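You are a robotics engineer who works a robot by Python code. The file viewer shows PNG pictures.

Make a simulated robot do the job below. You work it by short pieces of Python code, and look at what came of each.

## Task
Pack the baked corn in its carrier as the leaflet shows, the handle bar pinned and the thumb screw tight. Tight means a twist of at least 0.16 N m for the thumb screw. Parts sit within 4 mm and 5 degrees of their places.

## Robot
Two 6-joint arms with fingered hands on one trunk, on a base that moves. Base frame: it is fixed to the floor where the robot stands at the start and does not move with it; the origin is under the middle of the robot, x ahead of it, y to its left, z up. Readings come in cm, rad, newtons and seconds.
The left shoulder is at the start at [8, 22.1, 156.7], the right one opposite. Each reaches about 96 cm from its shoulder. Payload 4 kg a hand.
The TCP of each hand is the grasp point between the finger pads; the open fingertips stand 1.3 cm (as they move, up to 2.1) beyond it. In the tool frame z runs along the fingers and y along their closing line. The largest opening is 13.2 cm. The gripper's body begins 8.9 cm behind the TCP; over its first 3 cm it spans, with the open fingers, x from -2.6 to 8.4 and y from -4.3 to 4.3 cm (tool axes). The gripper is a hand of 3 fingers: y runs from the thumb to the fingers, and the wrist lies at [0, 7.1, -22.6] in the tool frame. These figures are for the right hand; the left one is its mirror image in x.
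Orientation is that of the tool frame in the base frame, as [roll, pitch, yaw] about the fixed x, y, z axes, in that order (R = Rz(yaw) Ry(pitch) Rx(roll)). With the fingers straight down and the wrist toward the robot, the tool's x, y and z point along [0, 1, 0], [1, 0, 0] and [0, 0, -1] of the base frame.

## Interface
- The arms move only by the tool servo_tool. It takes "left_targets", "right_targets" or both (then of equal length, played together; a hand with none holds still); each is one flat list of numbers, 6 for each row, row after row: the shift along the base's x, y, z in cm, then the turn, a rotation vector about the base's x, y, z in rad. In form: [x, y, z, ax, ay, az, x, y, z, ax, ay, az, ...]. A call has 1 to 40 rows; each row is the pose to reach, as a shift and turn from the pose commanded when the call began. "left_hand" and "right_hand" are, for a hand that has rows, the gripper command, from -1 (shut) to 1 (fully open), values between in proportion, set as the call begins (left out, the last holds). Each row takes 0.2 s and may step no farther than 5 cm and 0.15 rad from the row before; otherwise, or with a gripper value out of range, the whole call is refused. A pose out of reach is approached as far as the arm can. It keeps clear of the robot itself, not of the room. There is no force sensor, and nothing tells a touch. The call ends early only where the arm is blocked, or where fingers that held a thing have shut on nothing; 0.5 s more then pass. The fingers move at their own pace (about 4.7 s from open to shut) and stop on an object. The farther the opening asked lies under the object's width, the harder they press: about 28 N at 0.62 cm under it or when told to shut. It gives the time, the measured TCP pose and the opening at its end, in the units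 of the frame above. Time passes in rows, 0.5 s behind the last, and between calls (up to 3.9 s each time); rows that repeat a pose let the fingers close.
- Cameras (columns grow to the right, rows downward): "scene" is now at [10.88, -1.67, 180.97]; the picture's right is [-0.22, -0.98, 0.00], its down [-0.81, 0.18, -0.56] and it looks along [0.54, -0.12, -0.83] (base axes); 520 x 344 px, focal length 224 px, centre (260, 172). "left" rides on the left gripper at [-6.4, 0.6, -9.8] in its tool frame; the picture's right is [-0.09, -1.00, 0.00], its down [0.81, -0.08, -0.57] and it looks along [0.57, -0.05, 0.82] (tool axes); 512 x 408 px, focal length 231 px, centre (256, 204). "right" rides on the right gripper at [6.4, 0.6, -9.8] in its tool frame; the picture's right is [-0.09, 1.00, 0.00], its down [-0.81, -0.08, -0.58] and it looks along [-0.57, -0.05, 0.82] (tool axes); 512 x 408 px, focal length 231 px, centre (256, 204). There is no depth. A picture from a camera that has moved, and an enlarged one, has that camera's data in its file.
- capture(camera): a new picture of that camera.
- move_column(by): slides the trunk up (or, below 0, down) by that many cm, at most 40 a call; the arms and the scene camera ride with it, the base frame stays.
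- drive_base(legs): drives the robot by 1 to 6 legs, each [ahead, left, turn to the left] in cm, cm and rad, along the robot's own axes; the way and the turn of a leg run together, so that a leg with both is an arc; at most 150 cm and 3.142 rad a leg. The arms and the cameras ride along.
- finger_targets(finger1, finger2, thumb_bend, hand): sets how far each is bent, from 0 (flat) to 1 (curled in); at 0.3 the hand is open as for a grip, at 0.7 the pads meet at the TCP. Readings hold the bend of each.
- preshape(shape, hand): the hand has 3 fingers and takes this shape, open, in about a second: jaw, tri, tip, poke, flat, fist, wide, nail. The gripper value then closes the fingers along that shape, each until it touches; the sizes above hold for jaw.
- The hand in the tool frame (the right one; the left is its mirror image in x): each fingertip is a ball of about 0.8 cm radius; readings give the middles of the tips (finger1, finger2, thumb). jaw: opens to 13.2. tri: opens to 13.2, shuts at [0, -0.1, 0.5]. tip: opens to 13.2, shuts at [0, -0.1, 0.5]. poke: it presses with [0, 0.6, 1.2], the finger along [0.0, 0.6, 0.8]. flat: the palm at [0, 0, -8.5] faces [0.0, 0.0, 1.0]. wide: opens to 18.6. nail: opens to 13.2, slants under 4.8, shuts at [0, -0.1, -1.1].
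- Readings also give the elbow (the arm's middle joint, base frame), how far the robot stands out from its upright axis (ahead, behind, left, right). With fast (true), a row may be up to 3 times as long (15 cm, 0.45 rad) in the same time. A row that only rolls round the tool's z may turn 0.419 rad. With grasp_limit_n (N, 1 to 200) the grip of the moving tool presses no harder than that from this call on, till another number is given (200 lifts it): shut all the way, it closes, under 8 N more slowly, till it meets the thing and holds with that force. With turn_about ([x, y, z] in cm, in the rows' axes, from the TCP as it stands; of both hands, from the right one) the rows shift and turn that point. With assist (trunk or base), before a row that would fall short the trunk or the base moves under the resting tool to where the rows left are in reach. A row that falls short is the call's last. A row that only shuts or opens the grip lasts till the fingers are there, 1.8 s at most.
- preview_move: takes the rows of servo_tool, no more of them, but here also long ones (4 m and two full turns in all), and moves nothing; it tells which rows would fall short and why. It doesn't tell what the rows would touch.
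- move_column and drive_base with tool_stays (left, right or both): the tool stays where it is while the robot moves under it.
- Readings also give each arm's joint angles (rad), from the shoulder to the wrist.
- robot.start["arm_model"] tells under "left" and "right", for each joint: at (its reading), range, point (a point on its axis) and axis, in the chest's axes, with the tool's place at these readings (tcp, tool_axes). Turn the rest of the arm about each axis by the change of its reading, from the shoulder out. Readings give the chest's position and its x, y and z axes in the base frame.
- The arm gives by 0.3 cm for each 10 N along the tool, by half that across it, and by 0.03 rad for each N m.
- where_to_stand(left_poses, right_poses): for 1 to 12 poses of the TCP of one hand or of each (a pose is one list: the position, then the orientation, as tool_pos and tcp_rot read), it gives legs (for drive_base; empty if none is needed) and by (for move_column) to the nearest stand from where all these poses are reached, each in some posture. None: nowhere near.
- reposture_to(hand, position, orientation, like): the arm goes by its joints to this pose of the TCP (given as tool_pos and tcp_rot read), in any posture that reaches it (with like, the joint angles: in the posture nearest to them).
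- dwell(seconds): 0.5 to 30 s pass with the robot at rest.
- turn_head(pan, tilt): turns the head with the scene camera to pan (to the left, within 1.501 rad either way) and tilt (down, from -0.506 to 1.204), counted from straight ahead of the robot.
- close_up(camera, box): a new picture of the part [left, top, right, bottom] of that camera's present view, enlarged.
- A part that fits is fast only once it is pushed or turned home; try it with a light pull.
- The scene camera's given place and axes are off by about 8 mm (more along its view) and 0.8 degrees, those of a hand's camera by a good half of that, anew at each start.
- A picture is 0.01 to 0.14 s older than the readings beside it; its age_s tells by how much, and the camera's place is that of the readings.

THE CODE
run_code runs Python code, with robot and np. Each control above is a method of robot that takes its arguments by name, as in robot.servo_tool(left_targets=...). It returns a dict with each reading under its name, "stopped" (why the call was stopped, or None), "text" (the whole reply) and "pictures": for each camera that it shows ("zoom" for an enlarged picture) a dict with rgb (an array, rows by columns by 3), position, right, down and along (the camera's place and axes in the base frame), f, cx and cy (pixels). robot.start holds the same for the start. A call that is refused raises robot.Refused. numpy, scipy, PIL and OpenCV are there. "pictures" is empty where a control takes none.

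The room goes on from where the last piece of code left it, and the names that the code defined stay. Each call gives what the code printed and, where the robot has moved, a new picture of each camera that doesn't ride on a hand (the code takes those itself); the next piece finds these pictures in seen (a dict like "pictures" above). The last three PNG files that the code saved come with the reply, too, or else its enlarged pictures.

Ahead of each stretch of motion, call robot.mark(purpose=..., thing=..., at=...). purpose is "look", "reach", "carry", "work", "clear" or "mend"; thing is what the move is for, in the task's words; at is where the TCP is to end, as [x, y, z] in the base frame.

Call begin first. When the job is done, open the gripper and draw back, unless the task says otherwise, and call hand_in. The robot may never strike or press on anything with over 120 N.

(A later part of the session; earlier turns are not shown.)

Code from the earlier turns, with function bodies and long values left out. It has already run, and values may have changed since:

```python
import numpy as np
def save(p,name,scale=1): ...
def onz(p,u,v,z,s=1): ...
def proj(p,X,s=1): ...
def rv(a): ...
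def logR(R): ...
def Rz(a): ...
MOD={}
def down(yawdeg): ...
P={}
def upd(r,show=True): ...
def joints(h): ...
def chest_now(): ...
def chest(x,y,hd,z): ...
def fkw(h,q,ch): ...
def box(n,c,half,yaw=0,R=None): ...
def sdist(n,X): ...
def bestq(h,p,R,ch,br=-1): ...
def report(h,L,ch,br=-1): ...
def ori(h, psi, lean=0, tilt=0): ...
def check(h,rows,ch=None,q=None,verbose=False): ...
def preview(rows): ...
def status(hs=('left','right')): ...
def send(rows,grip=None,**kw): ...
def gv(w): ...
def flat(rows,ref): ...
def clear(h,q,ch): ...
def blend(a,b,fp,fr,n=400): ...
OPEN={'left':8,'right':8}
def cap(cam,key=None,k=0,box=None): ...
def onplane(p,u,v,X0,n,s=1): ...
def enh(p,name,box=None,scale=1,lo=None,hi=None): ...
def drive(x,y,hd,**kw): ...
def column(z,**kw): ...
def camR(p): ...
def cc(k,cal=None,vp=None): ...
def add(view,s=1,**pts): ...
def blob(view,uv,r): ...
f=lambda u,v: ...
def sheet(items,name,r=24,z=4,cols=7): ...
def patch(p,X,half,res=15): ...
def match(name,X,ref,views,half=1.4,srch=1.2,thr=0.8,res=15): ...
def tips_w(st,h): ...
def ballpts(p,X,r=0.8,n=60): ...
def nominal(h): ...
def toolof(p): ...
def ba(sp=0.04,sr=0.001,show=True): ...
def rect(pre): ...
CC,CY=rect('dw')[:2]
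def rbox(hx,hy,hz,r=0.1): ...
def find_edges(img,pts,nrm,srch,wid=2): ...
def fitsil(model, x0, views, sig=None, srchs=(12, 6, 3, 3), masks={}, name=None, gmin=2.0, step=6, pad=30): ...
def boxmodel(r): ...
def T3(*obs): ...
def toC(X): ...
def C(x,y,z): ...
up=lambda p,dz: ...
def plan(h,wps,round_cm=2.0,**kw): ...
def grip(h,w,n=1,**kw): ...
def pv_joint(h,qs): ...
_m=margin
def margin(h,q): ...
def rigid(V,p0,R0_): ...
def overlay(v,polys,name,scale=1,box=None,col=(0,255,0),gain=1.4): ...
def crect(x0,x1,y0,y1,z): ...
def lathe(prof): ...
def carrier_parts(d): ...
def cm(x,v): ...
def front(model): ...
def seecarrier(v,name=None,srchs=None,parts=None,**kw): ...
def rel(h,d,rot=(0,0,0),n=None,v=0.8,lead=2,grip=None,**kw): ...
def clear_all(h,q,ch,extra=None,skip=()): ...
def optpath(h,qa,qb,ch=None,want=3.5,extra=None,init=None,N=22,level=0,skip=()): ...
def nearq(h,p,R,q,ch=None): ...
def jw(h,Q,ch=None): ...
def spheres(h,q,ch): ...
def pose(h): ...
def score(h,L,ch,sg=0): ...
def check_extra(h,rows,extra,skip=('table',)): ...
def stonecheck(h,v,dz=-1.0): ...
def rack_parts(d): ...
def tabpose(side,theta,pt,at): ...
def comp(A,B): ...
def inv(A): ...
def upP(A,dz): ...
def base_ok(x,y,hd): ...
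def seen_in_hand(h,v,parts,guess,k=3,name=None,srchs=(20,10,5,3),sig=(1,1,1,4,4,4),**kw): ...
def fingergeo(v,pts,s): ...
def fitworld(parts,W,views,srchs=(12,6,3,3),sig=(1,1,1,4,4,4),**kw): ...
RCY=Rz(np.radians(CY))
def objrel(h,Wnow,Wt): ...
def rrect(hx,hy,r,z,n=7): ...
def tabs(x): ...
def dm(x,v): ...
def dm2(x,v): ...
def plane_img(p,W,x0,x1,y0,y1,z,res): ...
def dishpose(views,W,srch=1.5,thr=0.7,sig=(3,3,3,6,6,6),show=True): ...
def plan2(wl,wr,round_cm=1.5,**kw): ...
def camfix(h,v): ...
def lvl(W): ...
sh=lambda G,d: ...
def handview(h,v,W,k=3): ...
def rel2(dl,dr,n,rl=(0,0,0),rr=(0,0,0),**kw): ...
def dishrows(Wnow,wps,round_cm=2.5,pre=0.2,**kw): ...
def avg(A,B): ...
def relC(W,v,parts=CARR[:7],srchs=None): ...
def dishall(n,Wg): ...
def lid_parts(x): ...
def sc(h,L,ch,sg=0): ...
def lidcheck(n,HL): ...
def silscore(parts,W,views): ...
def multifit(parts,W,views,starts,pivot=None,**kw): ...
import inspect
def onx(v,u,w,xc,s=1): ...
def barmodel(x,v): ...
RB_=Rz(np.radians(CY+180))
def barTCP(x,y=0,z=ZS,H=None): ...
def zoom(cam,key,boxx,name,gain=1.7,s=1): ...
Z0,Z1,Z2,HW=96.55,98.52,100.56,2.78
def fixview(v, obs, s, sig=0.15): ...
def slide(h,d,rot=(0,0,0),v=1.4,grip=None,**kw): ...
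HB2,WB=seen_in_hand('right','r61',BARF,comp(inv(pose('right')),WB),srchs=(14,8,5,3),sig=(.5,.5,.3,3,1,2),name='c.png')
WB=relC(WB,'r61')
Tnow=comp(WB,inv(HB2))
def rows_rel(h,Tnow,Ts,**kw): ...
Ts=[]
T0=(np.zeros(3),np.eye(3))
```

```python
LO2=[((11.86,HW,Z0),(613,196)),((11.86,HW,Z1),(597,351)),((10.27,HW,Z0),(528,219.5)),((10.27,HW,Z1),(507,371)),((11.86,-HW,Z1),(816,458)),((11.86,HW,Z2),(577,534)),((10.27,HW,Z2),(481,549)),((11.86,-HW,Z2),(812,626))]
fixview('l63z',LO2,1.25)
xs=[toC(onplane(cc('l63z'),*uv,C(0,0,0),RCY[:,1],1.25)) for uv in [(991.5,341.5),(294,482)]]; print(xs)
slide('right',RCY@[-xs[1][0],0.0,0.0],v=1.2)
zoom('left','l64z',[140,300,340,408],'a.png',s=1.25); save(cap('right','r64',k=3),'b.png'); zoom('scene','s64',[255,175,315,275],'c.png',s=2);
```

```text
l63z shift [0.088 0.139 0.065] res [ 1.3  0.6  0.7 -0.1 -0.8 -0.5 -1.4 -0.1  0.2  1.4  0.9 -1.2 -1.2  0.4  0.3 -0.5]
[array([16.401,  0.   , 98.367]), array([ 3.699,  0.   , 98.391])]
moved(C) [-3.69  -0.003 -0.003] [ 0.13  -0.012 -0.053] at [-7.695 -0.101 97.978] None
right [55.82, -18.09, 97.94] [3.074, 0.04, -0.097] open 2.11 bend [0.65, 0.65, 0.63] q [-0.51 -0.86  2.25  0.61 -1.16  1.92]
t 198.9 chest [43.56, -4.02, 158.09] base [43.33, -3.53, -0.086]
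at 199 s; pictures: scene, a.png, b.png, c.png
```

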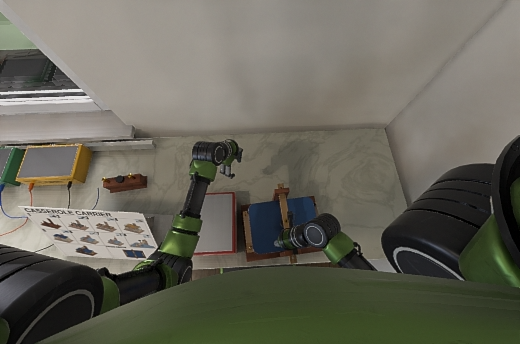

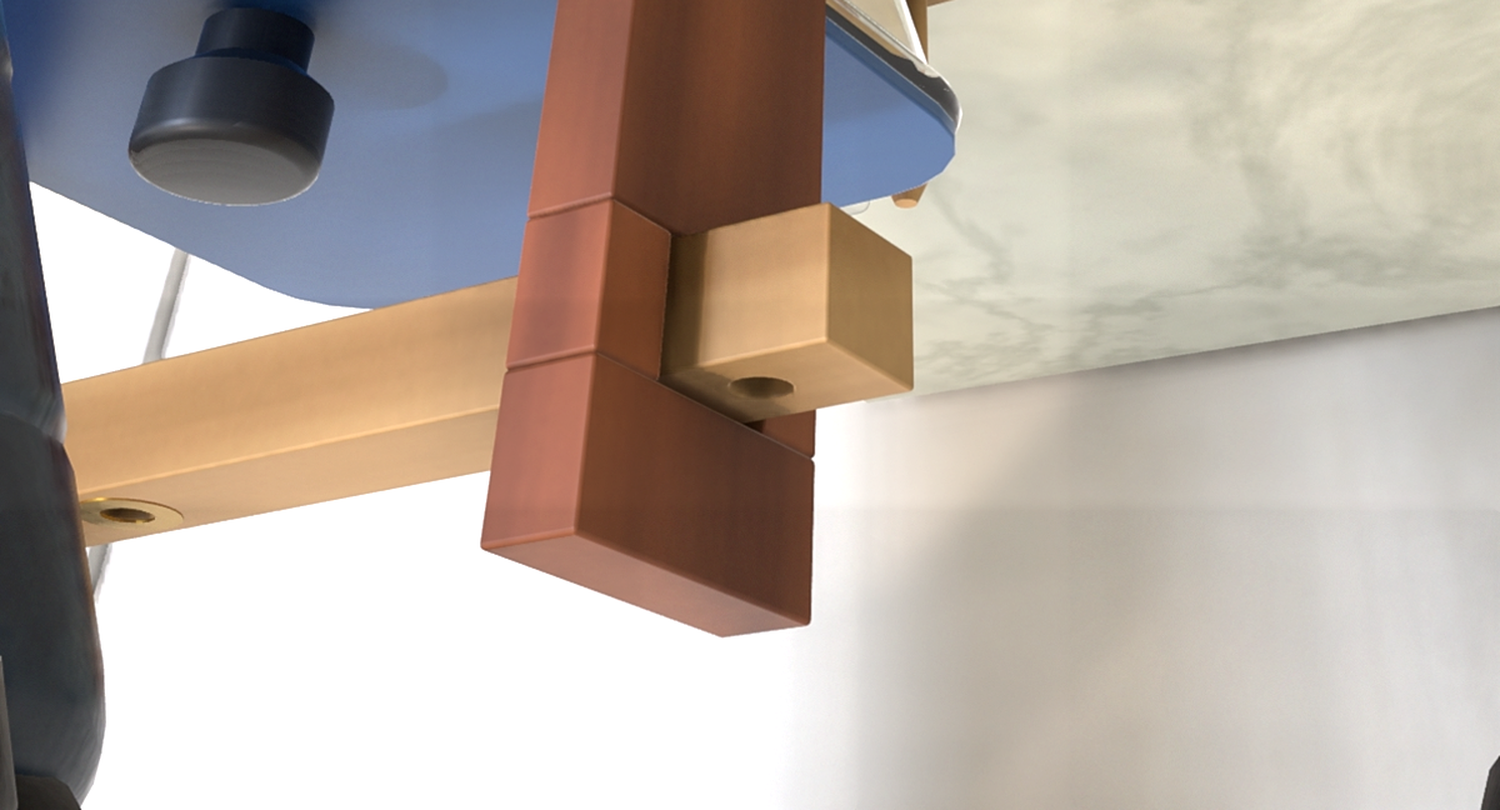

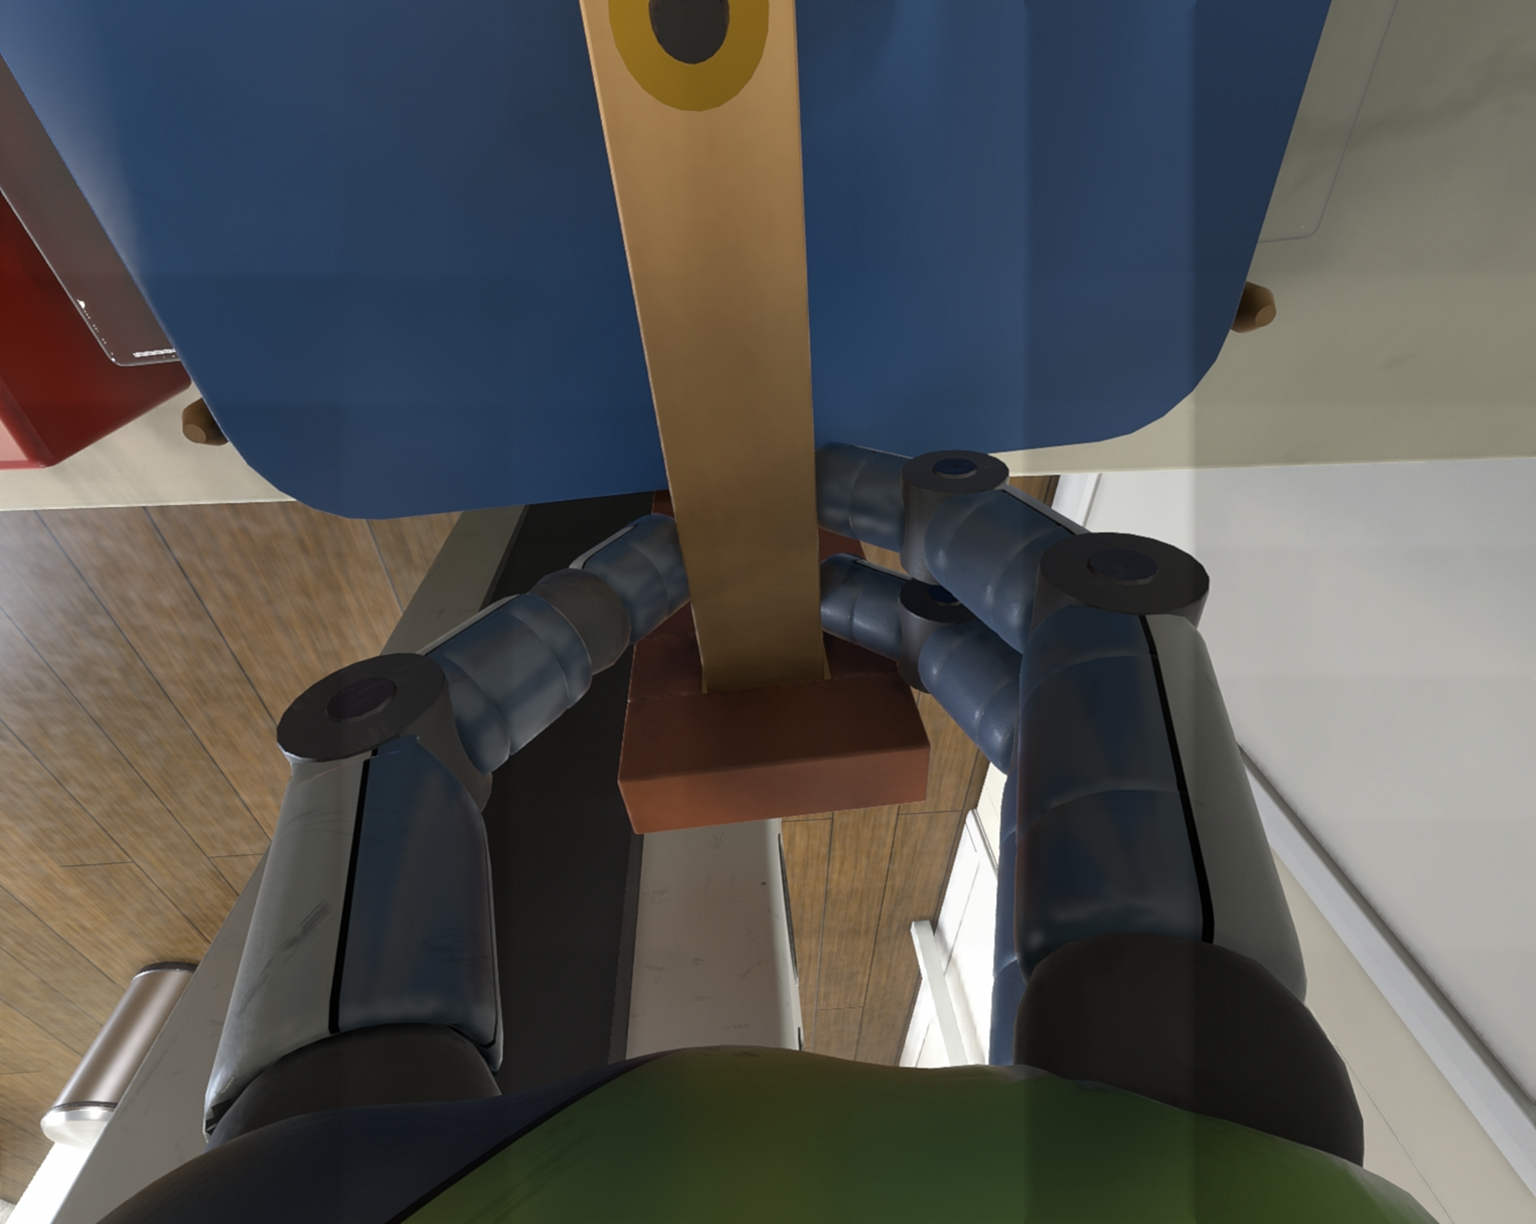

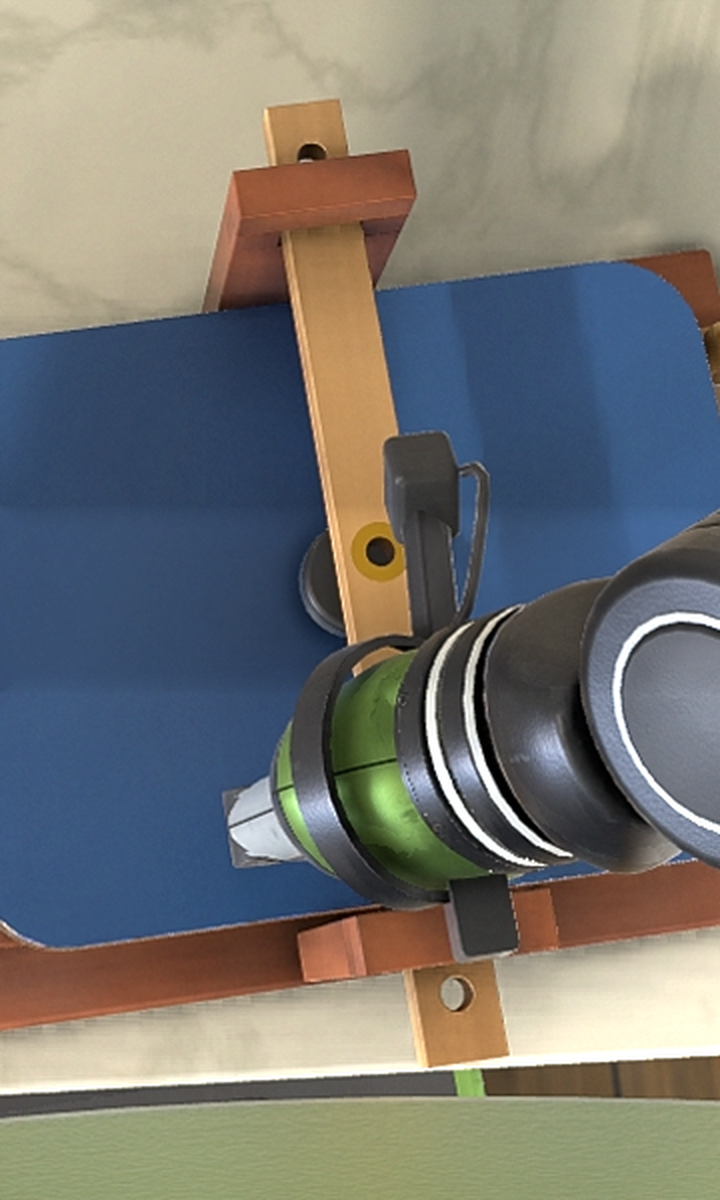

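```python
fixview('l64z',[(a,(b[0]-0.7,b[1])) for a,b in LO2],1.25)
print([toC(onplane(cc('l64z'),*uv,C(0,0,0),RCY[:,1],1.25)) for uv in [(761,387.5),(128,515)]])
print([toC(onplane(cc('l64z'),*uv,C(0,1.2,0),RCY[:,1],1.25)) for uv in [(829,202),(826,340)]])
zoom('scene','s65',[95,165,155,200],'a.png',s=4,gain=2)
for k in ['l15','l9','s13','l13','l14']: print(k,P[k]['rgb'].shape,P[k]['position'],proj(cc(k),np.array([[99.06,40.46,90.0],[99.84,51.37,90.1],[99.41,45.99,88.2]])))
```

```text
l64z shift [0.095 0.144 0.067] res [ 1.3  0.6  0.7 -0.1 -0.7 -0.5 -1.4 -0.1  0.3  1.4  0.8 -1.2 -1.2  0.4  0.3 -0.5]
[array([12.673,  0.   , 98.37 ]), array([-0.028, -0.   , 98.392])]
[array([14.515,  1.2  , 96.61 ]), array([14.512,  1.2  , 98.377])]
l15 (1800, 1800, 3) [102.07  46.07 126.54] [[950.799 799.656]
 [725.643 382.213]
 [846.531 598.336]]
l9 (1600, 1360, 3) [107.3   34.79 131.44] [[384.601 382.519]
 [181.203  66.262]
 [304.44  241.358]]
s13 (390, 810, 3) [ 53.31   4.3  178.7 ] [[251.247 238.046]
 [ 89.128 275.316]
 [183.909 265.74 ]]
l13 (1224, 1536, 3) [ 70.69 -10.7   95.28] [[3870.755 2120.886]
 [4349.58  2072.848]
 [4622.231 2386.831]]
l14 (1224, 1536, 3) [ 70.65 -11.08  93.28] [[3415.653 1860.785]
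 [3830.449 1828.75 ]
 [3989.059 2055.484]]
at 199 s; pictures: a.png
```

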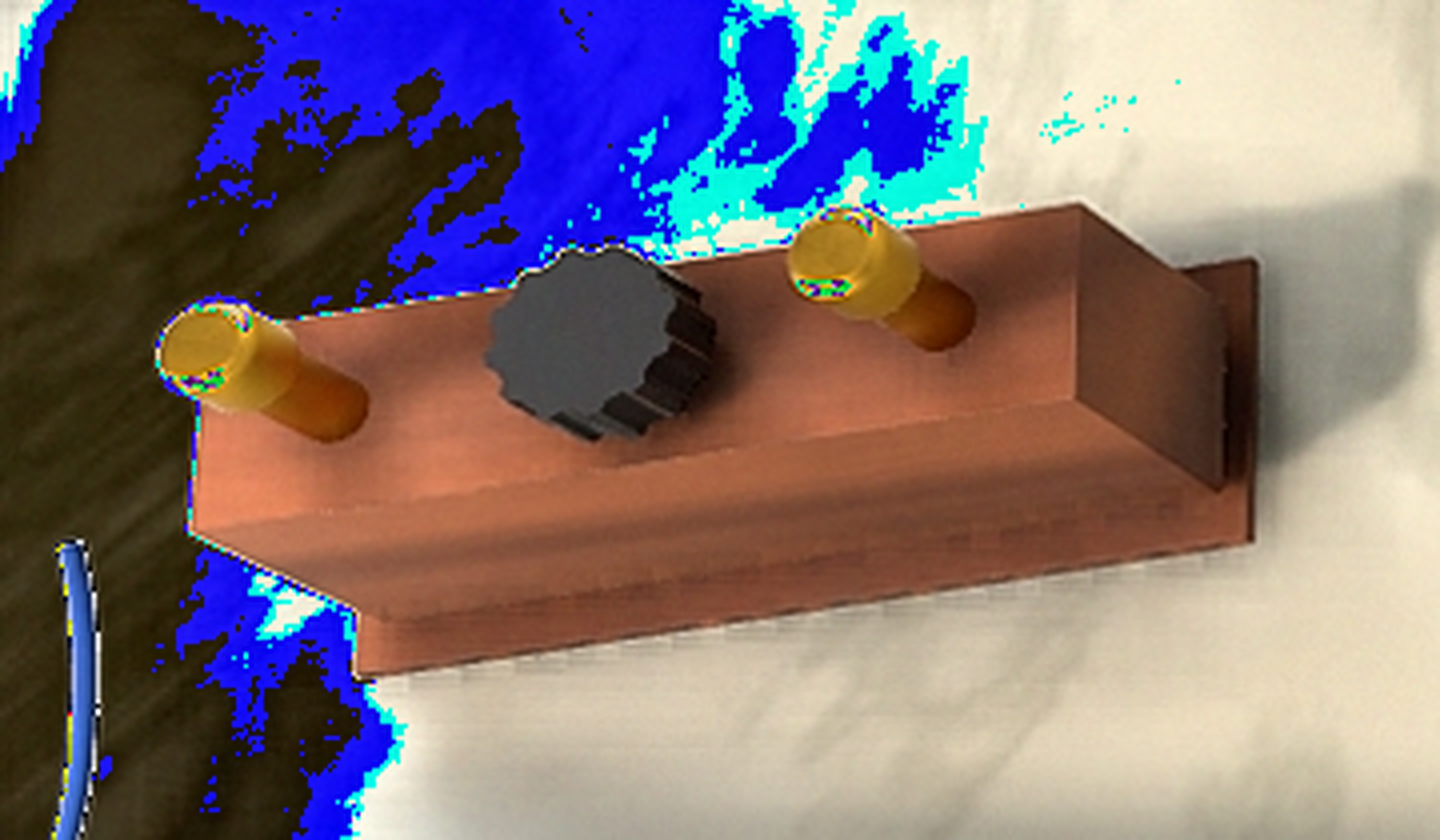

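```python
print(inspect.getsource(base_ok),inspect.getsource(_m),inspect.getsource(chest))
box('bar',C(0,0,97.47),(14.5,1.2,0.9),CY)
OPEN['left']=3; OPEN['right']=3
PR=np.array([99.06,40.46,90.0]);PL=np.array([99.84,51.37,90.0]);PS=np.array([99.41,45.99,88.0])
TG={'pinR':PR,'pinL':PL,'screw':PS,'back':C(12.7,0,102.2),'front':C(-12.7,0,102.2),'mid':C(0,0,101)}
def scan(h,p,ch,step=10,br=-1):
    s=''
    for psi in range(-180,180,step):
        q=bestq(h,p,down(psi),ch,br)
        if q is None: s+=' '; continue
        m=margin(h,q).min(); c=clear_all(h,q,ch)[:14].min()
        s+=('.' if m<0.03 else 'x' if c<1.5 else ('+' if q[5]>0 else '-'))
    return s
print('       '+''.join('%-9d'%a for a in range(-180,180,90)))
for h in('left','right'):
    for n,p in TG.items(): print('%s %-5s|'%(h[0],n)+scan(h,p,chest_now())+'|')
```

```text
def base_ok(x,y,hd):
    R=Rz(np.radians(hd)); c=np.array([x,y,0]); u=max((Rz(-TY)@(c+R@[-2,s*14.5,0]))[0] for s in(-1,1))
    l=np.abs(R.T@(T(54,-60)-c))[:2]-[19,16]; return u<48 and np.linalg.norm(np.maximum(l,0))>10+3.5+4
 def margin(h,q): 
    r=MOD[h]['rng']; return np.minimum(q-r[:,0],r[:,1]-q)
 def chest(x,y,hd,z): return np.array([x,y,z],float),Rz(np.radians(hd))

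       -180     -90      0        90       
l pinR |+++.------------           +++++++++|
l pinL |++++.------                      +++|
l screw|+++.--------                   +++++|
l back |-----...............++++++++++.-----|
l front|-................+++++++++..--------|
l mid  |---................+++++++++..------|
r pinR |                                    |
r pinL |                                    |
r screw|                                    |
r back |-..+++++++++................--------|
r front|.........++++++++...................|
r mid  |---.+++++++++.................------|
at 199 s; pictures: none, as the robot has not moved
```

```python
def stand_from_sh(sx,sy,hd,z=158.6):
    o=Rz(np.radians(hd))@[8,22.1,0]; return (sx-o[0],sy-o[1],hd,z)
print(fkw('left',joints('left'),chest_now())[2][:2],chest_now()[0])
for st in [(48,32,-20),(52,33,-20),(48,32,-6),(52,33,-6),(52,33,-35),(50,28,-20)]:
    s_=stand_from_sh(*st); ch=chest(*s_); print(st,np.round(s_,1),base_ok(*s_[:3]))
    for n,p in TG.items(): print('l %-5s|'%(n)+scan('left',p,ch)+'|')
```

```text
[[ 53.032  17.324 168.488]
 [ 53.048  17.332 158.128]] [ 43.56  -4.02 158.09]
(48, 32, -20) [ 32.9  14.  -20.  158.6] True
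l pinR |+.-----------             ++++++++++|
l pinL |++.--------                   ++++++|
l screw|++---------                  +++++++|
l back |-------           ++++++++++++.-----|
l front|---.............+++++++++++..-------|
l mid  |------..........+++++++++++++.------|
(52, 33, -20) [ 36.9  15.  -20.  158.6] True
l pinR |+.-----------------+++++++++++++++++|
l pinL |++.------------            +++++++++|
l screw|++.-----------            ++++++++++|
l back |-------          ++++++++++++..-----|
l front|---.............+++++++++++.--------|
l mid  |------..........++++++++++++.-------|
(48, 32, -6) [ 37.7  10.9  -6.  158.6] True
l pinR |+.-----------             ++++++++++|
l pinL |++.--------                   ++++++|
l screw|++---------                  +++++++|
l back |-------           ++++++++++++.-----|
l front|---.............+++++++++++..-------|
l mid  |------..........+++++++++++++.------|
(52, 33, -6) [ 41.7  11.9  -6.  158.6] True
l pinR |+.-----------------+++++++++++++++++|
l pinL |++.------------            +++++++++|
l screw|++.-----------            ++++++++++|
l back |-------          ++++++++++++..-----|
l front|---.............+++++++++++.--------|
l mid  |------..........++++++++++++..------|
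(52, 33, -35) [ 32.8  19.5 -35.  158.6] True
l pinR |+.-----------------+++++++++++++++++|
l pinL |++.------------           ++++++++++|
l screw|+..-----------            ++++++++++|
l back |-------          ++++++++++++..-----|
l front|---.............+++++++++++.--------|
l mid  |------..........++++++++++++.-------|
(50, 28, -20) [ 34.9  10.  -20.  158.6] True
l pinR |+.-------------          +++++++++++|
l pinL |++..--------                  ++++++|
l screw|++.---------                 +++++++|
l back |-------..........+++++++++++++.-----|
l front|---..............++++++++++.--------|
l mid  |-----............+++++++++++..------|
at 199 s; pictures: none, as the robot has not moved
```

```python
print(MOD['left']['rng'])
def worst(h,p,ch,tilt,az):
    m=9;e=9
    for dpsi in range(-150,151,15):
        q=bestq(h,p,ori(h,az+dpsi,0,tilt),ch)
        if q is None: return '   --     '
        mm=margin(h,q); m=min(m,np.delete(mm,5).min()); e=min(e,q[2])
    return '%5.2f/%4.2f'%(m,e)
for z in (100.6,102,104):
  print('z',z)
  for dist in (38,44,48,50,52,54,56):
    sh=np.array([63.47,-18.81])+dist*np.array([np.cos(np.radians(103)),np.sin(np.radians(103))]); ch=chest(*stand_from_sh(*sh,-20,158.6))
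    print(dist,[worst('left',C(0,0,z),ch,t,-77) for t in(-10,-5,-3,0,3,5)])
```

```text
[[-1.867  1.867]
 [-1.152  2.164]
 [ 0.035  2.566]
 [-2.862  2.862]
 [-2.007  2.007]
 [-3.002  3.002]]
z 100.6
38 ['-0.27/1.67', '-0.33/1.59', '-0.36/1.56', '-0.39/1.51', '-0.42/1.45', '-0.44/1.42']
44 ['-0.22/1.46', '-0.28/1.37', '-0.30/1.33', '-0.32/1.27', '-0.34/1.20', '-0.35/1.15']
48 ['-0.17/1.30', '-0.22/1.19', '-0.23/1.14', '-0.25/1.07', '-0.26/0.98', '-0.27/0.92']
50 ['-0.14/1.20', '-0.18/1.08', '-0.19/1.03', '-0.20/0.94', '-0.20/0.84', '-0.20/0.77']
52 ['-0.10/1.10', '-0.13/0.96', '-0.14/0.90', '-0.14/0.80', '-0.13/0.67', '-0.10/0.55']
54 ['-0.06/0.98', '-0.07/0.82', '-0.07/0.74', '-0.05/0.60', ' 0.01/0.33', '   --     ']
56 [' 0.00/0.84', ' 0.01/0.63', ' 0.04/0.51', '   --     ', '   --     ', '   --     ']
z 102
38 ['-0.31/1.71', '-0.37/1.63', '-0.40/1.60', '-0.43/1.55', '-0.46/1.49', '-0.48/1.46']
44 ['-0.26/1.50', '-0.32/1.41', '-0.34/1.37', '-0.36/1.31', '-0.38/1.24', '-0.40/1.20']
48 ['-0.21/1.34', '-0.26/1.23', '-0.27/1.19', '-0.29/1.11', '-0.31/1.03', '-0.31/0.98']
50 ['-0.18/1.24', '-0.22/1.13', '-0.23/1.08', '-0.25/1.00', '-0.25/0.90', '-0.25/0.83']
52 ['-0.15/1.14', '-0.18/1.02', '-0.19/0.96', '-0.19/0.86', '-0.19/0.75', '-0.17/0.65']
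54 ['-0.10/1.03', '-0.12/0.88', '-0.12/0.81', '-0.11/0.69', '-0.08/0.51', '   --     ']
56 ['-0.05/0.90', '-0.05/0.72', '-0.03/0.62', ' 0.02/0.39', '   --     ', '   --     ']
z 104
38 ['-0.37/1.76', '-0.43/1.68', '-0.45/1.65', '-0.49/1.60', '-0.52/1.55', '-0.54/1.51']
44 ['-0.32/1.55', '-0.37/1.46', '-0.39/1.43', '-0.42/1.37', '-0.44/1.30', '-0.46/1.26']
48 ['-0.27/1.39', '-0.32/1.29', '-0.33/1.25', '-0.35/1.18', '-0.37/1.10', '-0.38/1.05']
50 ['-0.24/1.30', '-0.28/1.19', '-0.29/1.14', '-0.31/1.07', '-0.32/0.98', '-0.32/0.92']
52 ['-0.20/1.20', '-0.24/1.08', '-0.25/1.03', '-0.26/0.94', '-0.26/0.84', '-0.26/0.76']
54 ['-0.16/1.10', '-0.19/0.96', '-0.19/0.90', '-0.19/0.79', '-0.18/0.65', '-0.15/0.53']
56 ['-0.11/0.98', '-0.12/0.81', '-0.12/0.73', '-0.09/0.58', '   --     ', '   --     ']
at 199 s; pictures: none, as the robot has not moved
```

```python
camR_=np.array([6.4,0.6,-9.8]); OPEN['right']=8
for cpos in [(-14,-32,114),(-12,-32,114),(-12,-36,114),(-12,-30,110),(-10,-34,110),(-12,-40,112)]:
    az=np.mean([np.degrees(np.arctan2(x-cpos[0],-cpos[1])) for x in(-12.7,12.7)]); psi=180-az+CY
    for lean in(-10,-20,-30):
        R=ori('right',psi,lean,0); p=C(*cpos)-R@camR_
        for br in(-1,1):
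            q=bestq('right',p,R,chest_now(),br)
            if q is not None and margin('right',q).min()>-0.2: print(cpos,round(psi),lean,np.round(p,1),np.round(q,2),round(margin('right',q).min(),2),clear('right',q,chest_now()))
```

```text
(-14, -32, 114) 153 -10 [ 50.4 -42.3 105.5] [ 1.9  -0.57  2.34  0.74 -1.82  1.87] -0.15 (16.3, 'tip-lid')
(-14, -32, 114) 153 -10 [ 50.4 -42.3 105.5] [ 1.9  -0.57  2.34 -2.4   1.82 -1.28] -0.15 (16.3, 'tip-lid')
(-14, -32, 114) 153 -20 [ 51.  -41.1 107. ] [ 1.91 -0.49  2.31  0.8  -1.98  2.03] -0.07 (15.3, 'upper-postF')
(-14, -32, 114) 153 -20 [ 51.  -41.1 107. ] [ 1.91 -0.49  2.31 -2.34  1.98 -1.12] -0.07 (15.3, 'upper-postF')
(-14, -32, 114) 153 -30 [ 51.5 -40.2 108.7] [ 1.91 -0.41  2.27  0.89 -2.12  2.2 ] -0.12 (14.3, 'upper-postF')
(-14, -32, 114) 153 -30 [ 51.5 -40.2 108.7] [ 1.91 -0.41  2.27 -2.25  2.12 -0.94] -0.12 (14.3, 'upper-postF')
(-12, -32, 114) 156 -10 [ 52.1 -42.3 105.5] [ 1.8  -0.57  2.34  0.74 -1.79  1.9 ] -0.15 (16.0, 'tip-lid')
(-12, -32, 114) 156 -10 [ 52.1 -42.3 105.5] [ 1.8  -0.57  2.34 -2.41  1.79 -1.24] -0.15 (16.0, 'tip-lid')
(-12, -32, 114) 156 -20 [ 52.6 -41.1 107. ] [ 1.81 -0.5   2.32  0.8  -1.95  2.05] -0.08 (15.4, 'upper-postF')
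(-12, -32, 114) 156 -20 [ 52.6 -41.1 107. ] [ 1.81 -0.5   2.32 -2.34  1.95 -1.09] -0.08 (15.4, 'upper-postF')
(-12, -32, 114) 156 -30 [ 53.1 -40.1 108.7] [ 1.82 -0.42  2.27  0.89 -2.09  2.22] -0.09 (14.3, 'upper-postF')
(-12, -32, 114) 156 -30 [ 53.1 -40.1 108.7] [ 1.82 -0.42  2.27 -2.25  2.09 -0.92] -0.09 (14.3, 'upper-postF')
(-12, -36, 114) 157 -10 [ 51.5 -46.2 105.5] [ 1.77 -0.45  2.27  0.74 -1.82  1.94] -0.03 (14.7, 'upper-postF')
(-12, -36, 114) 157 -10 [ 51.5 -46.2 105.5] [ 1.77 -0.45  2.27 -2.4   1.82 -1.2 ] -0.03 (14.7, 'upper-postF')
(-12, -36, 114) 157 -20 [ 52. -45. 107.] [ 1.78 -0.37  2.24  0.81 -1.98  2.1 ] 0.03 (13.8, 'upper-postF')
(-12, -36, 114) 157 -20 [ 52. -45. 107.] [ 1.78 -0.37  2.24 -2.33  1.98 -1.05] 0.03 (13.8, 'upper-postF')
(-12, -36, 114) 157 -30 [ 52.4 -44.  108.7] [ 1.79 -0.3   2.19  0.91 -2.11  2.26] -0.1 (13.2, 'upper-postF')
(-12, -36, 114) 157 -30 [ 52.4 -44.  108.7] [ 1.79 -0.3   2.19 -2.23  2.11 -0.88] -0.1 (13.2, 'upper-postF')
(-12, -30, 110) 155 -20 [ 52.9 -39.2 103. ] [ 1.84 -0.57  2.24  0.76 -1.85  1.94] -0.15 (12.6, 'tip-lid')
(-12, -30, 110) 155 -20 [ 52.9 -39.2 103. ] [ 1.84 -0.57  2.24 -2.38  1.85 -1.2 ] -0.15 (12.6, 'tip-lid')
(-12, -30, 110) 155 -30 [ 53.4 -38.2 104.7] [ 1.85 -0.49  2.2   0.83 -2.01  2.09] -0.07 (13.7, 'tip-lid')
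(-12, -30, 110) 155 -30 [ 53.4 -38.2 104.7] [ 1.85 -0.49  2.2  -2.31  2.01 -1.05] -0.07 (13.7, 'tip-lid')
(-10, -34, 110) 160 -10 [ 53.4 -44.3 101.5] [ 1.69 -0.52  2.2   0.72 -1.69  1.87] -0.1 (13.8, 'tip-lid')
(-10, -34, 110) 160 -10 [ 53.4 -44.3 101.5] [ 1.69 -0.52  2.2  -2.42  1.69 -1.27] -0.1 (13.8, 'tip-lid')
(-10, -34, 110) 160 -20 [ 53.9 -43.  103. ] [ 1.71 -0.45  2.17  0.78 -1.85  2.01] -0.03 (14.3, 'tip-lid')
(-10, -34, 110) 160 -20 [ 53.9 -43.  103. ] [ 1.71 -0.45  2.17 -2.36  1.85 -1.13] -0.03 (14.3, 'tip-lid')
(-10, -34, 110) 160 -30 [ 54.2 -42.  104.7] [ 1.72 -0.38  2.13  0.85 -2.    2.16] 0.01 (13.9, 'upper-postF')
(-10, -34, 110) 160 -30 [ 54.2 -42.  104.7] [ 1.72 -0.38  2.13 -2.29  2.   -0.98] 0.01 (13.9, 'upper-postF')
(-12, -40, 112) 159 -10 [ 50.9 -50.1 103.5] [ 1.74 -0.34  2.14  0.74 -1.8   1.93] 0.08 (13.5, 'upper-postF')
(-12, -40, 112) 159 -10 [ 50.9 -50.1 103.5] [ 1.74 -0.34  2.14 -2.4   1.8  -1.22] 0.08 (13.5, 'upper-postF')
(-12, -40, 112) 159 -20 [ 51.4 -48.8 105. ] [ 1.75 -0.27  2.1   0.8  -1.95  2.07] 0.05 (12.9, 'upper-postF')
(-12, -40, 112) 159 -20 [ 51.4 -48.8 105. ] [ 1.75 -0.27  2.1  -2.34  1.95 -1.07] 0.05 (12.9, 'upper-postF')
(-12, -40, 112) 159 -30 [ 51.8 -47.8 106.7] [ 1.76 -0.2   2.05  0.89 -2.08  2.22] -0.07 (12.8, 'upper-postF')
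(-12, -40, 112) 159 -30 [ 51.8 -47.8 106.7] [ 1.76 -0.2   2.05 -2.25  2.08 -0.92] -0.07 (12.8, 'upper-postF')
at 199 s; pictures: none, as the robot has not moved
```

```python
for cpos in [(0,-34,111),(5,-32,111),(10,-30,111),(14,-28,111),(14,-31,111),(18,-28,111)]:
    az=np.mean([np.degrees(np.arctan2(x-cpos[0],-cpos[1])) for x in(-12.7,12.7)]); psi=180-az+CY
    for lean in(-15,-22,-30):
        R=ori('right',psi,lean,0); p=C(*cpos)-R@camR_
        q=bestq('right',p,R,chest_now(),-1)
        if q is not None: print(cpos,round(psi),lean,np.round(toC(p),1),np.round(q,2),round(margin('right',q).min(),2),clear('right',q,chest_now()))
for psi in(-6,10,30,45,60,70): report('left',[('front%d'%psi,C(-12.7,0,102.2),ori('left',psi,0,-3)),('hi',C(-12.7,0,107),ori('left',psi,0,-3))],chest_now())
for psi in(45,60,84,100): report('left',[('back%d'%psi,C(12.7,0,102.2),ori('left',psi,0,-3))],chest_now())
for psi in(100,130,160,176): report('left',[('pinR%d'%psi,PR,ori('left',psi,0,-3)),('pinL',PL,ori('left',psi,0,-3)),('screw',PS,ori('left',psi,0,-3))],chest_now())
```

```text
(0, -34, 111) 174 -15 [  0.6 -25.3 103.2] [ 1.29 -0.41  2.17  0.75 -1.71  2.1 ] 0.01 (14.7, 'upper-postF')
(0, -34, 111) 174 -22 [  0.6 -24.4 104.3] [ 1.31 -0.36  2.15  0.8  -1.82  2.19] 0.06 (14.1, 'upper-postF')
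(0, -34, 111) 174 -30 [  0.6 -23.6 105.7] [ 1.33 -0.31  2.11  0.88 -1.93  2.29] 0.08 (13.5, 'upper-postF')
(5, -32, 111) 182 -15 [  4.4 -23.3 103.2] [ 1.08 -0.39  2.16  0.74 -1.67  2.15] 0.03 (14.1, 'tip-lid')
(5, -32, 111) 182 -22 [  4.3 -22.4 104.3] [ 1.11 -0.34  2.13  0.8  -1.78  2.24] 0.08 (14.2, 'upper-postF')
(5, -32, 111) 182 -30 [  4.2 -21.6 105.7] [ 1.13 -0.29  2.09  0.88 -1.88  2.34] 0.12 (13.5, 'upper-postF')
(10, -30, 111) 190 -15 [  8.2 -21.5 103.2] [ 0.9  -0.33  2.12  0.74 -1.65  2.19] 0.09 (13.1, 'tip-lid')
(10, -30, 111) 190 -22 [  7.9 -20.6 104.3] [ 0.93 -0.29  2.09  0.8  -1.76  2.27] 0.13 (13.7, 'tip-lid')
(10, -30, 111) 190 -30 [  7.7 -19.8 105.7] [ 0.95 -0.24  2.05  0.88 -1.86  2.37] 0.15 (13.3, 'upper-postF')
(14, -28, 111) 197 -15 [ 11.1 -19.7 103.2] [ 0.76 -0.28  2.08  0.74 -1.65  2.21] 0.14 (13.1, 'tip-lid')
(14, -28, 111) 197 -22 [ 10.8 -18.9 104.3] [ 0.79 -0.24  2.05  0.8  -1.75  2.29] 0.18 (13.5, 'upper-postF')
(14, -28, 111) 197 -30 [ 10.4 -18.2 105.7] [ 0.81 -0.19  2.    0.88 -1.85  2.38] 0.15 (13.3, 'upper-postF')
(14, -31, 111) 196 -15 [ 11.4 -22.7 103.2] [ 0.83 -0.23  2.03  0.74 -1.69  2.18] 0.19 (13.4, 'upper-postF')
(14, -31, 111) 196 -22 [ 11.  -21.8 104.3] [ 0.85 -0.18  2.    0.8  -1.79  2.26] 0.22 (13.2, 'upper-postF')
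(14, -31, 111) 196 -30 [ 10.7 -21.1 105.7] [ 0.88 -0.13  1.95  0.88 -1.88  2.36] 0.13 (13.3, 'upper-postF')
(18, -28, 111) 203 -15 [ 14.3 -20.1 103.2] [ 0.69 -0.19  2.    0.74 -1.69  2.19] 0.23 (13.4, 'upper-postF')
(18, -28, 111) 203 -22 [ 13.8 -19.3 104.3] [ 0.71 -0.14  1.96  0.8  -1.78  2.27] 0.23 (13.3, 'upper-postF')
(18, -28, 111) 203 -30 [ 13.4 -18.6 105.7] [ 0.73 -0.09  1.91  0.88 -1.88  2.37] 0.13 (13.5, 'upper-postF')
  left front-6 (array([-1.38, -0.06,  1.88,  0.67, -1.89,  1.56]), np.float64(0.12), (0.4, 'tip-postF'))
  left hi (array([-1.38, -0.04,  1.99,  0.71, -2.  ,  1.65]), np.float64(0.01), (5.2, 'tip-postF'))
  left front10 (array([-1.38, -0.11,  1.92,  0.65, -1.72,  1.77]), np.float64(0.28), (0.5, 'tip-postF'))
  left hi (array([-1.38, -0.08,  2.04,  0.67, -1.84,  1.86]), np.float64(0.17), (5.3, 'tip-postF'))
  left front30 (array([-1.4 , -0.16,  1.97,  0.58, -1.52,  2.06]), np.float64(0.47), (0.5, 'tip-postF'))
  left hi (array([-1.4 , -0.13,  2.09,  0.58, -1.64,  2.14]), np.float64(0.37), (5.3, 'tip-postF'))
  left front45 (array([-1.42, -0.19,  2.  ,  0.48, -1.37,  2.3 ]), np.float64(0.44), (0.5, 'tip-postF'))
  left hi (array([-1.42, -0.17,  2.12,  0.47, -1.5 ,  2.37]), np.float64(0.44), (5.3, 'tip-postF'))
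  left front60 (array([-1.46, -0.22,  2.03,  0.34, -1.25,  2.58]), np.float64(0.41), (0.5, 'tip-postF'))
  left hi (array([-1.46, -0.19,  2.15,  0.33, -1.39,  2.63]), np.float64(0.38), (5.2, 'tip-postF'))
  left front70 (array([-1.49, -0.23,  2.04,  0.22, -1.19,  2.78]), np.float64(0.22), (0.5, 'tip-postF'))
  left hi (array([-1.49, -0.2 ,  2.16,  0.21, -1.34,  2.81]), np.float64(0.19), (5.1, 'tip-postF'))
  left back45 (array([-0.8 ,  0.13,  1.65,  0.65, -1.68,  1.78]), np.float64(0.33), (0.2, 'tip-postB'))
  left back60 (array([-0.81,  0.09,  1.7 ,  0.6 , -1.53,  2.  ]), np.float64(0.47), (0.3, 'tip-postB'))
  left back84 (array([-0.84,  0.04,  1.77,  0.44, -1.32,  2.39]), np.float64(0.61), (0.5, 'tip-postB'))
  left back100 (array([-0.88,  0.02,  1.79,  0.27, -1.22,  2.69]), np.float64(0.31), (0.5, 'tip-postB'))
  left pinR100 (array([ 0.65,  0.54,  0.69,  0.59, -1.52,  1.05]), np.float64(0.48), (-0.9, 'tip-pins'))
  left pinL None
  left screw None
  left pinR130 (array([ 0.66,  0.4 ,  0.91,  0.67, -1.3 ,  1.51]), np.float64(0.71), (-0.9, 'tip-pins'))
  left pinL None
  left screw (array([ 0.75,  0.65,  0.42,  0.72, -1.16,  1.28]), np.float64(0.38), (-0.9, 'tip-pins'))
  left pinR160 (array([ 0.64,  0.3 ,  1.06,  0.59, -1.01,  2.01]), np.float64(0.72), (0.2, 'tip-pins'))
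  left pinL (array([ 0.8 ,  0.61,  0.55,  0.71, -0.95,  1.72]), np.float64(0.52), (0.5, 'tip-pins'))
  left screw (array([ 0.73,  0.47,  0.74,  0.68, -0.94,  1.82]), np.float64(0.71), (0.2, 'tip-pins'))
  left pinR176 (array([ 0.61,  0.27,  1.11,  0.46, -0.88,  2.34]), np.float64(0.67), (0.6, 'tip-pins'))
  left pinL (array([ 0.78,  0.54,  0.69,  0.61, -0.83,  2.05]), np.float64(0.66), (0.6, 'tip-pins'))
  left screw (array([ 0.71,  0.41,  0.83,  0.57, -0.8 ,  2.14]), np.float64(0.8), (0.6, 'tip-pins'))
at 199 s; pictures: none, as the robot has not moved
```

```python
def armarm(qL,qR,ch=None):
    ch=ch or chest_now(); A,ra,na=spheres('left',qL,ch); B,rb,nb=spheres('right',qR,ch); D_=np.linalg.norm(A[:,None]-B[None],axis=-1)-ra[:,None]-rb[None]; i,j=np.unravel_index(D_.argmin(),D_.shape); return round(float(D_[i,j]),1),na[i],nb[j]
ch=chest_now()
LQ={n:bestq('left',p,ori('left',psi,0,-3),ch) for n,p,psi in [('f10',C(-12.7,0,106),10),('f30',C(-12.7,0,106),30),('f60',C(-12.7,0,106),60),('m10',C(0,0,102),10),('b70',C(12.7,0,106),70)]}
for cpos in [(14,-28,111),(14,-31,111),(18,-28,111),(20,-30,111)]:
    az=np.mean([np.degrees(np.arctan2(x-cpos[0],-cpos[1])) for x in(-12.7,12.7)]); psi=180-az+CY
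    R=ori('right',psi,-22,0); p=C(*cpos)-R@camR_; q=bestq('right',p,R,ch,-1)
    print(cpos,np.round(fkw('right',q,ch)[2][2],1),{n:armarm(x,q) for n,x in LQ.items()})
    t_,Rn=nominal('right'); cam=dict(position=p+R@t_,right=(R@Rn)[:,0],down=(R@Rn)[:,1],along=(R@Rn)[:,2],f=231,cx=256,cy=204)
    print(np.round(proj(cam,np.array([C(x,0,z) for x in(-12.7,0,12.7) for z in (98.4,107)]))*3))
```

```text
(14, -28, 111) [ 46.1 -22.7 120.8] {'f10': (-4.9, 'palm', 'upper'), 'f30': (-5.0, 'palm', 'upper'), 'f60': (-5.0, 'palm', 'upper'), 'm10': (6.0, 'cam', 'fore'), 'b70': (11.8, 'finger', 'finger')}
[[1075.  763.]
 [1127.  943.]
 [ 855.  742.]
 [ 877.  940.]
 [ 581.  715.]
 [ 554.  937.]]
(14, -31, 111) [ 47.6 -24.1 120.5] {'f10': (-4.5, 'palm', 'upper'), 'f30': (-4.7, 'palm', 'upper'), 'f60': (-4.8, 'palm', 'upper'), 'm10': (5.4, 'palm', 'upper'), 'b70': (14.5, 'palm', 'fore')}
[[1061.  779.]
 [1108.  950.]
 [ 849.  763.]
 [ 868.  949.]
 [ 593.  743.]
 [ 571.  949.]]
(18, -28, 111) [ 48.3 -25.6 120.4] {'f10': (-4.6, 'cam', 'upper'), 'f30': (-3.7, 'palm', 'upper'), 'f60': (-3.8, 'palm', 'upper'), 'm10': (5.1, 'cam', 'fore'), 'b70': (12.8, 'finger', 'finger')}
[[1052.  784.]
 [1097.  952.]
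 [ 858.  757.]
 [ 879.  947.]
 [ 604.  721.]
 [ 582.  939.]]
(20, -30, 111) [ 50.4 -27.7 120.4] {'f10': (-4.6, 'cam', 'upper'), 'f30': (-3.1, 'cam', 'upper'), 'f60': (-2.1, 'palm', 'upper'), 'm10': (4.6, 'palm', 'upper'), 'b70': (12.8, 'palm', 'fore')}
[[1035.  801.]
 [1074.  960.]
 [ 855.  776.]
 [ 874.  955.]
 [ 621.  743.]
 [ 603.  948.]]
at 199 s; pictures: none, as the robot has not moved
```

```python
def rng_(h,p,ch,tilt=-3,mm=0.06):
    ok=[psi for psi in range(-90,270,3) if (lambda q: q is not None and q[5]>0 and margin(h,q).min()>mm and q[2]>0.4)(bestq(h,p,ori(h,psi,0,tilt),ch))]
    return (min(ok),max(ok)) if ok else None
def obsR(cpos,lean):
    a=np.mean([np.degrees(np.arctan2(-cpos[1],x-cpos[0])) for x in(-12.7,12.7)]); R=ori('right',a+CY+90,lean,0); return C(*cpos)-R@camR_,R
for st in [(48,30,-20),(48,32,-25),(50,33,-30),(46,32,-25),(47,31,-35)]:
    s_=stand_from_sh(*st,z=158.1); ch=chest(*s_); print(st,np.round(s_,1),base_ok(*s_[:3]),{n:rng_('left',p,ch) for n,p in TG.items()})
    LQ={n:bestq('left',p,ori('left',psi,0,-3),ch) for n,p,psi in [('f10',C(-12.7,0,106),10),('f60',C(-12.7,0,106),60),('m0',C(0,0,102),0)]}
    print('   leaflet',[clear_all('left',bestq('left',p,ori('left',165,0,-3),ch),ch)[:10].min().round(1) for p in(PR,PL,PS)])
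    for cpos in [(-20,-26,111),(-24,-24,111),(-24,-28,111),(-16,-28,111),(-28,-24,111)]:
        p,R=obsR(cpos,-20); q=bestq('right',p,R,ch,-1)
        if q is not None: print('   ',cpos,np.round(q,2),margin('right',q).min().round(2),clear('right',q,ch),{n:armarm(x,q,ch) for n,x in LQ.items()})
```

```text
(48, 30, -20) [ 32.9  12.  -20.  158.1] True {'pinR': (72, 183), 'pinL': (123, 195), 'screw': (111, 189), 'back': (-27, 108), 'front': (-12, 84), 'mid': (-9, 96)}
   leaflet [np.float64(4.5), np.float64(4.5), np.float64(3.6)]
    (-20, -26, 111) [ 1.05 -0.32  2.11  0.68 -1.42  2.58] 0.1 (12.8, 'tip-postF') {'f10': (6.8, 'palm', 'fore'), 'f60': (6.3, 'brk', 'fore'), 'm0': (14.4, 'upper', 'upper')}
    (-24, -24, 111) [ 1.16 -0.41  2.17  0.67 -1.39  2.58] 0.01 (12.8, 'tip-postF') {'f10': (7.8, 'fore', 'upper'), 'f60': (7.5, 'brk', 'fore'), 'm0': (11.9, 'upper', 'upper')}
    (-24, -28, 111) [ 1.2  -0.29  2.09  0.7  -1.48  2.52] 0.13 (15.9, 'tip-lid') {'f10': (7.1, 'palm', 'fore'), 'f60': (6.8, 'brk', 'fore'), 'm0': (13.9, 'upper', 'upper')}
    (-16, -28, 111) [ 0.97 -0.22  2.03  0.69 -1.46  2.56] 0.2 (13.7, 'tip-postF') {'f10': (5.4, 'palm', 'fore'), 'f60': (5.4, 'brk', 'fore'), 'm0': (14.5, 'cam', 'brk')}
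    (-28, -24, 111) [ 1.32 -0.43  2.19  0.7  -1.42  2.53] -0.01 (15.0, 'tip-postF') {'f10': (5.9, 'fore', 'upper'), 'f60': (5.6, 'fore', 'upper'), 'm0': (10.1, 'upper', 'upper')}
(48, 32, -25) [ 31.4  15.4 -25.  158.1] True {'pinR': (63, 180), 'pinL': (114, 192), 'screw': (105, 186), 'back': (-15, 108), 'front': (-15, 84), 'mid': (-15, 96)}
   leaflet [np.float64(4.3), np.float64(4.3), np.float64(3.4)]
    (-20, -26, 111) [ 0.87 -0.2   2.01  0.64 -1.38  2.67] 0.22 (12.8, 'tip-postF') {'f10': (8.4, 'cam', 'brk'), 'f60': (8.4, 'brk', 'fore'), 'm0': (15.8, 'cam', 'brk')}
    (-24, -24, 111) [ 0.95 -0.3   2.09  0.62 -1.34  2.7 ] 0.12 (12.8, 'tip-postF') {'f10': (8.6, 'cam', 'brk'), 'f60': (9.3, 'finger', 'finger'), 'm0': (16.7, 'upper', 'upper')}
    (-24, -28, 111) [ 1.   -0.19  2.    0.66 -1.42  2.62] 0.23 (15.9, 'tip-lid') {'f10': (9.6, 'palm', 'fore'), 'f60': (9.3, 'brk', 'fore'), 'm0': (17.7, 'upper', 'upper')}
    (-16, -28, 111) [ 0.8  -0.1   1.92  0.66 -1.42  2.62] 0.32 (13.7, 'tip-postF') {'f10': (7.0, 'palm', 'fore'), 'f60': (7.0, 'brk', 'fore'), 'm0': (14.5, 'cam', 'brk')}
    (-28, -24, 111) [ 1.08 -0.33  2.12  0.64 -1.36  2.66] 0.09 (15.0, 'tip-postF') {'f10': (11.1, 'fore', 'upper'), 'f60': (10.5, 'fore', 'upper'), 'm0': (15.5, 'upper', 'upper')}
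(50, 33, -30) [ 32.   17.9 -30.  158.1] True {'pinR': (18, 180), 'pinL': (90, 192), 'screw': (81, 186), 'back': (-18, 105), 'front': (-21, 81), 'mid': (-18, 93)}
   leaflet [np.float64(4.0), np.float64(4.1), np.float64(3.0)]
    (-20, -26, 111) [ 0.76 -0.12  1.94  0.63 -1.37  2.69] 0.3 (12.8, 'tip-postF') {'f10': (8.4, 'cam', 'brk'), 'f60': (8.8, 'brk', 'fore'), 'm0': (15.8, 'cam', 'brk')}
    (-24, -24, 111) [ 0.83 -0.21  2.03  0.61 -1.33  2.73] 0.21 (12.8, 'tip-postF') {'f10': (8.6, 'cam', 'brk'), 'f60': (9.3, 'finger', 'finger'), 'm0': (17.6, 'cam', 'brk')}
    (-24, -28, 111) [ 0.88 -0.11  1.93  0.65 -1.4   2.64] 0.31 (15.9, 'tip-lid') {'f10': (10.3, 'palm', 'fore'), 'f60': (10.0, 'brk', 'fore'), 'm0': (19.8, 'upper', 'upper')}
    (-16, -28, 111) [ 0.71 -0.02  1.83  0.66 -1.41  2.63] 0.37 (13.7, 'tip-postF') {'f10': (7.2, 'palm', 'fore'), 'f60': (7.3, 'brk', 'fore'), 'm0': (14.5, 'cam', 'brk')}
    (-28, -24, 111) [ 0.95 -0.25  2.05  0.62 -1.34  2.71] 0.17 (15.1, 'tip-postF') {'f10': (11.2, 'cam', 'brk'), 'f60': (11.5, 'finger', 'finger'), 'm0': (18.1, 'upper', 'upper')}
(46, 32, -25) [ 29.4  15.4 -25.  158.1] True {'pinR': (87, 180), 'pinL': (132, 192), 'screw': (123, 186), 'back': (0, 111), 'front': (-15, 84), 'mid': (-15, 99)}
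   leaflet [np.float64(4.7), np.float64(4.5), np.float64(3.6)]
    (-20, -26, 111) [ 0.81 -0.19  2.    0.61 -1.34  2.72] 0.23 (12.8, 'tip-postF') {'f10': (8.4, 'cam', 'brk'), 'f60': (9.6, 'finger', 'finger'), 'm0': (15.8, 'cam', 'brk')}
    (-24, -24, 111) [ 0.88 -0.29  2.08  0.59 -1.3   2.76] 0.13 (12.8, 'tip-postF') {'f10': (8.6, 'cam', 'brk'), 'f60': (9.3, 'finger', 'finger'), 'm0': (17.6, 'cam', 'brk')}
    (-24, -28, 111) [ 0.94 -0.18  1.99  0.64 -1.38  2.67] 0.24 (15.9, 'tip-lid') {'f10': (11.0, 'palm', 'fore'), 'f60': (10.7, 'brk', 'fore'), 'm0': (18.5, 'upper', 'upper')}
    (-16, -28, 111) [ 0.75 -0.08  1.9   0.64 -1.39  2.67] 0.34 (13.7, 'tip-postF') {'f10': (8.1, 'palm', 'fore'), 'f60': (8.3, 'brk', 'fore'), 'm0': (14.5, 'cam', 'brk')}
    (-28, -24, 111) [ 1.   -0.32  2.11  0.61 -1.31  2.73] 0.1 (15.0, 'tip-postF') {'f10': (11.2, 'cam', 'brk'), 'f60': (11.5, 'finger', 'finger'), 'm0': (16.8, 'upper', 'upper')}
(47, 31, -35) [ 27.8  17.5 -35.  158.1] True {'pinR': (78, 183), 'pinL': (126, 192), 'screw': (117, 189), 'back': (-18, 108), 'front': (-15, 84), 'mid': (-12, 99)}
   leaflet [np.float64(4.5), np.float64(4.5), np.float64(3.6)]
    (-20, -26, 111) [ 0.51 -0.06  1.87  0.56 -1.28  2.83] 0.18 (12.8, 'tip-postF') {'f10': (8.4, 'cam', 'brk'), 'f60': (9.6, 'finger', 'finger'), 'm0': (15.8, 'cam', 'brk')}
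    (-24, -24, 111) [ 0.56 -0.16  1.98  0.52 -1.24  2.9 ] 0.1 (12.8, 'tip-postF') {'f10': (8.6, 'cam', 'brk'), 'f60': (9.3, 'finger', 'finger'), 'm0': (17.6, 'cam', 'brk')}
    (-24, -28, 111) [ 0.62 -0.06  1.88  0.58 -1.3   2.78] 0.22 (15.9, 'tip-lid') {'f10': (12.0, 'cam', 'brk'), 'f60': (12.9, 'finger', 'finger'), 'm0': (19.9, 'cam', 'brk')}
    (-16, -28, 111) [ 0.47  0.05  1.76  0.6  -1.32  2.74] 0.26 (13.7, 'tip-postF') {'f10': (9.2, 'cam', 'brk'), 'f60': (10.4, 'palm', 'fore'), 'm0': (14.5, 'cam', 'brk')}
    (-28, -24, 111) [ 0.65 -0.21  2.02  0.52 -1.24  2.89] 0.12 (15.1, 'tip-postF') {'f10': (11.2, 'cam', 'brk'), 'f60': (11.5, 'finger', 'finger'), 'm0': (20.4, 'finger', 'tip')}
at 199 s; pictures: none, as the robot has not moved
```

```python
ST=(31.5,16.5,-28); chN=chest(*ST,158.1)
pO,RO=obsR((-22,-27,111),-20); qO=bestq('right',pO,RO,chN,-1); pN,RN,_=fkw('right',qO,chest_now()); print(qO,toC(pN),toC(pO))
for t in np.linspace(0,1,6):
    c_=chest(43.56+(ST[0]-43.56)*t,-4+(ST[1]+4)*t,-4.9+(ST[2]+4.9)*t,158.1); print(clear('left',joints('left'),c_),clear('right',qO,c_))
robot.mark(purpose='clear',thing='handle bar',at=[float(x) for x in pN])
grip('right',3.8,1)
p0,R0=pose('right'); OPEN['right']=5
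rows=plan('right',[(p0+RCY@[1.0,0,5.5],R0),(pN,RN)],round_cm=1.5)
for p,R in rows['right'][:6]: print(toC(p))
preview(rows)
zoom('left','l65z',[140,300,340,408],'a.png',s=1.25);
```

```text
[ 0.857 -0.157  1.972  0.642 -1.384  2.668] [ 16.855 -27.039 103.935] [-16.065 -19.73  103.98 ]
(9.3, 'tip-red') (13.3, 'upper-postF')
(8.4, 'tip-red') (13.8, 'upper-postF')
(7.8, 'tip-red') (14.8, 'tip-lid')
(7.3, 'tip-lid') (14.0, 'tip-lid')
(6.3, 'tip-lid') (13.5, 'tip-lid')
(5.8, 'tip-lid') (14.5, 'tip-postF')
right [55.85, -18.08, 97.89] [3.074, 0.04, -0.097] open 3.7 bend [0.59, 0.59, 0.59] q [-0.51 -0.86  2.25  0.61 -1.16  1.92]
t 200.2 chest [43.65, -4.03, 158.08] base [43.33, -3.53, -0.086]
[[1.18, 2.71, 0.5], [-1.19, 2.59, 0.45], [0.06, -2.74, 0.4]]
right 17 rows; margin(j,row) (-0.28, 1, 5) clear (1.0, 'tip-postF', 0) maxstep 0.30 sing 1.21 q_end [ 0.86 -0.16  1.97  0.64 -1.38  2.67]
[-7.422 -0.085 99.265]
[ -6.875  -0.157 101.931]
[ -5.142  -1.832 103.453]
[ -3.449  -3.771 103.494]
[ -1.757  -5.71  103.531]
[ -0.065  -7.649 103.568]
right hand would fall short: row 5, 6, 7, 8, 9, 10, 11, 12, 13, 14, 15, 16, 17 (row 5: the arm would meet the robot's body; short by 1.8 cm and 0.087 rad; another posture of the arm reaches the last pose; with assist the robot looks for a place from which the rows are in reach)
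right fingertips at the last pose, as now bent (base frame): [[74.6, -47.5, 103.1], [75.4, -45.4, 103.9], [80.2, -48.2, 103.6]]
at 200 s; pictures: scene, a.png
```

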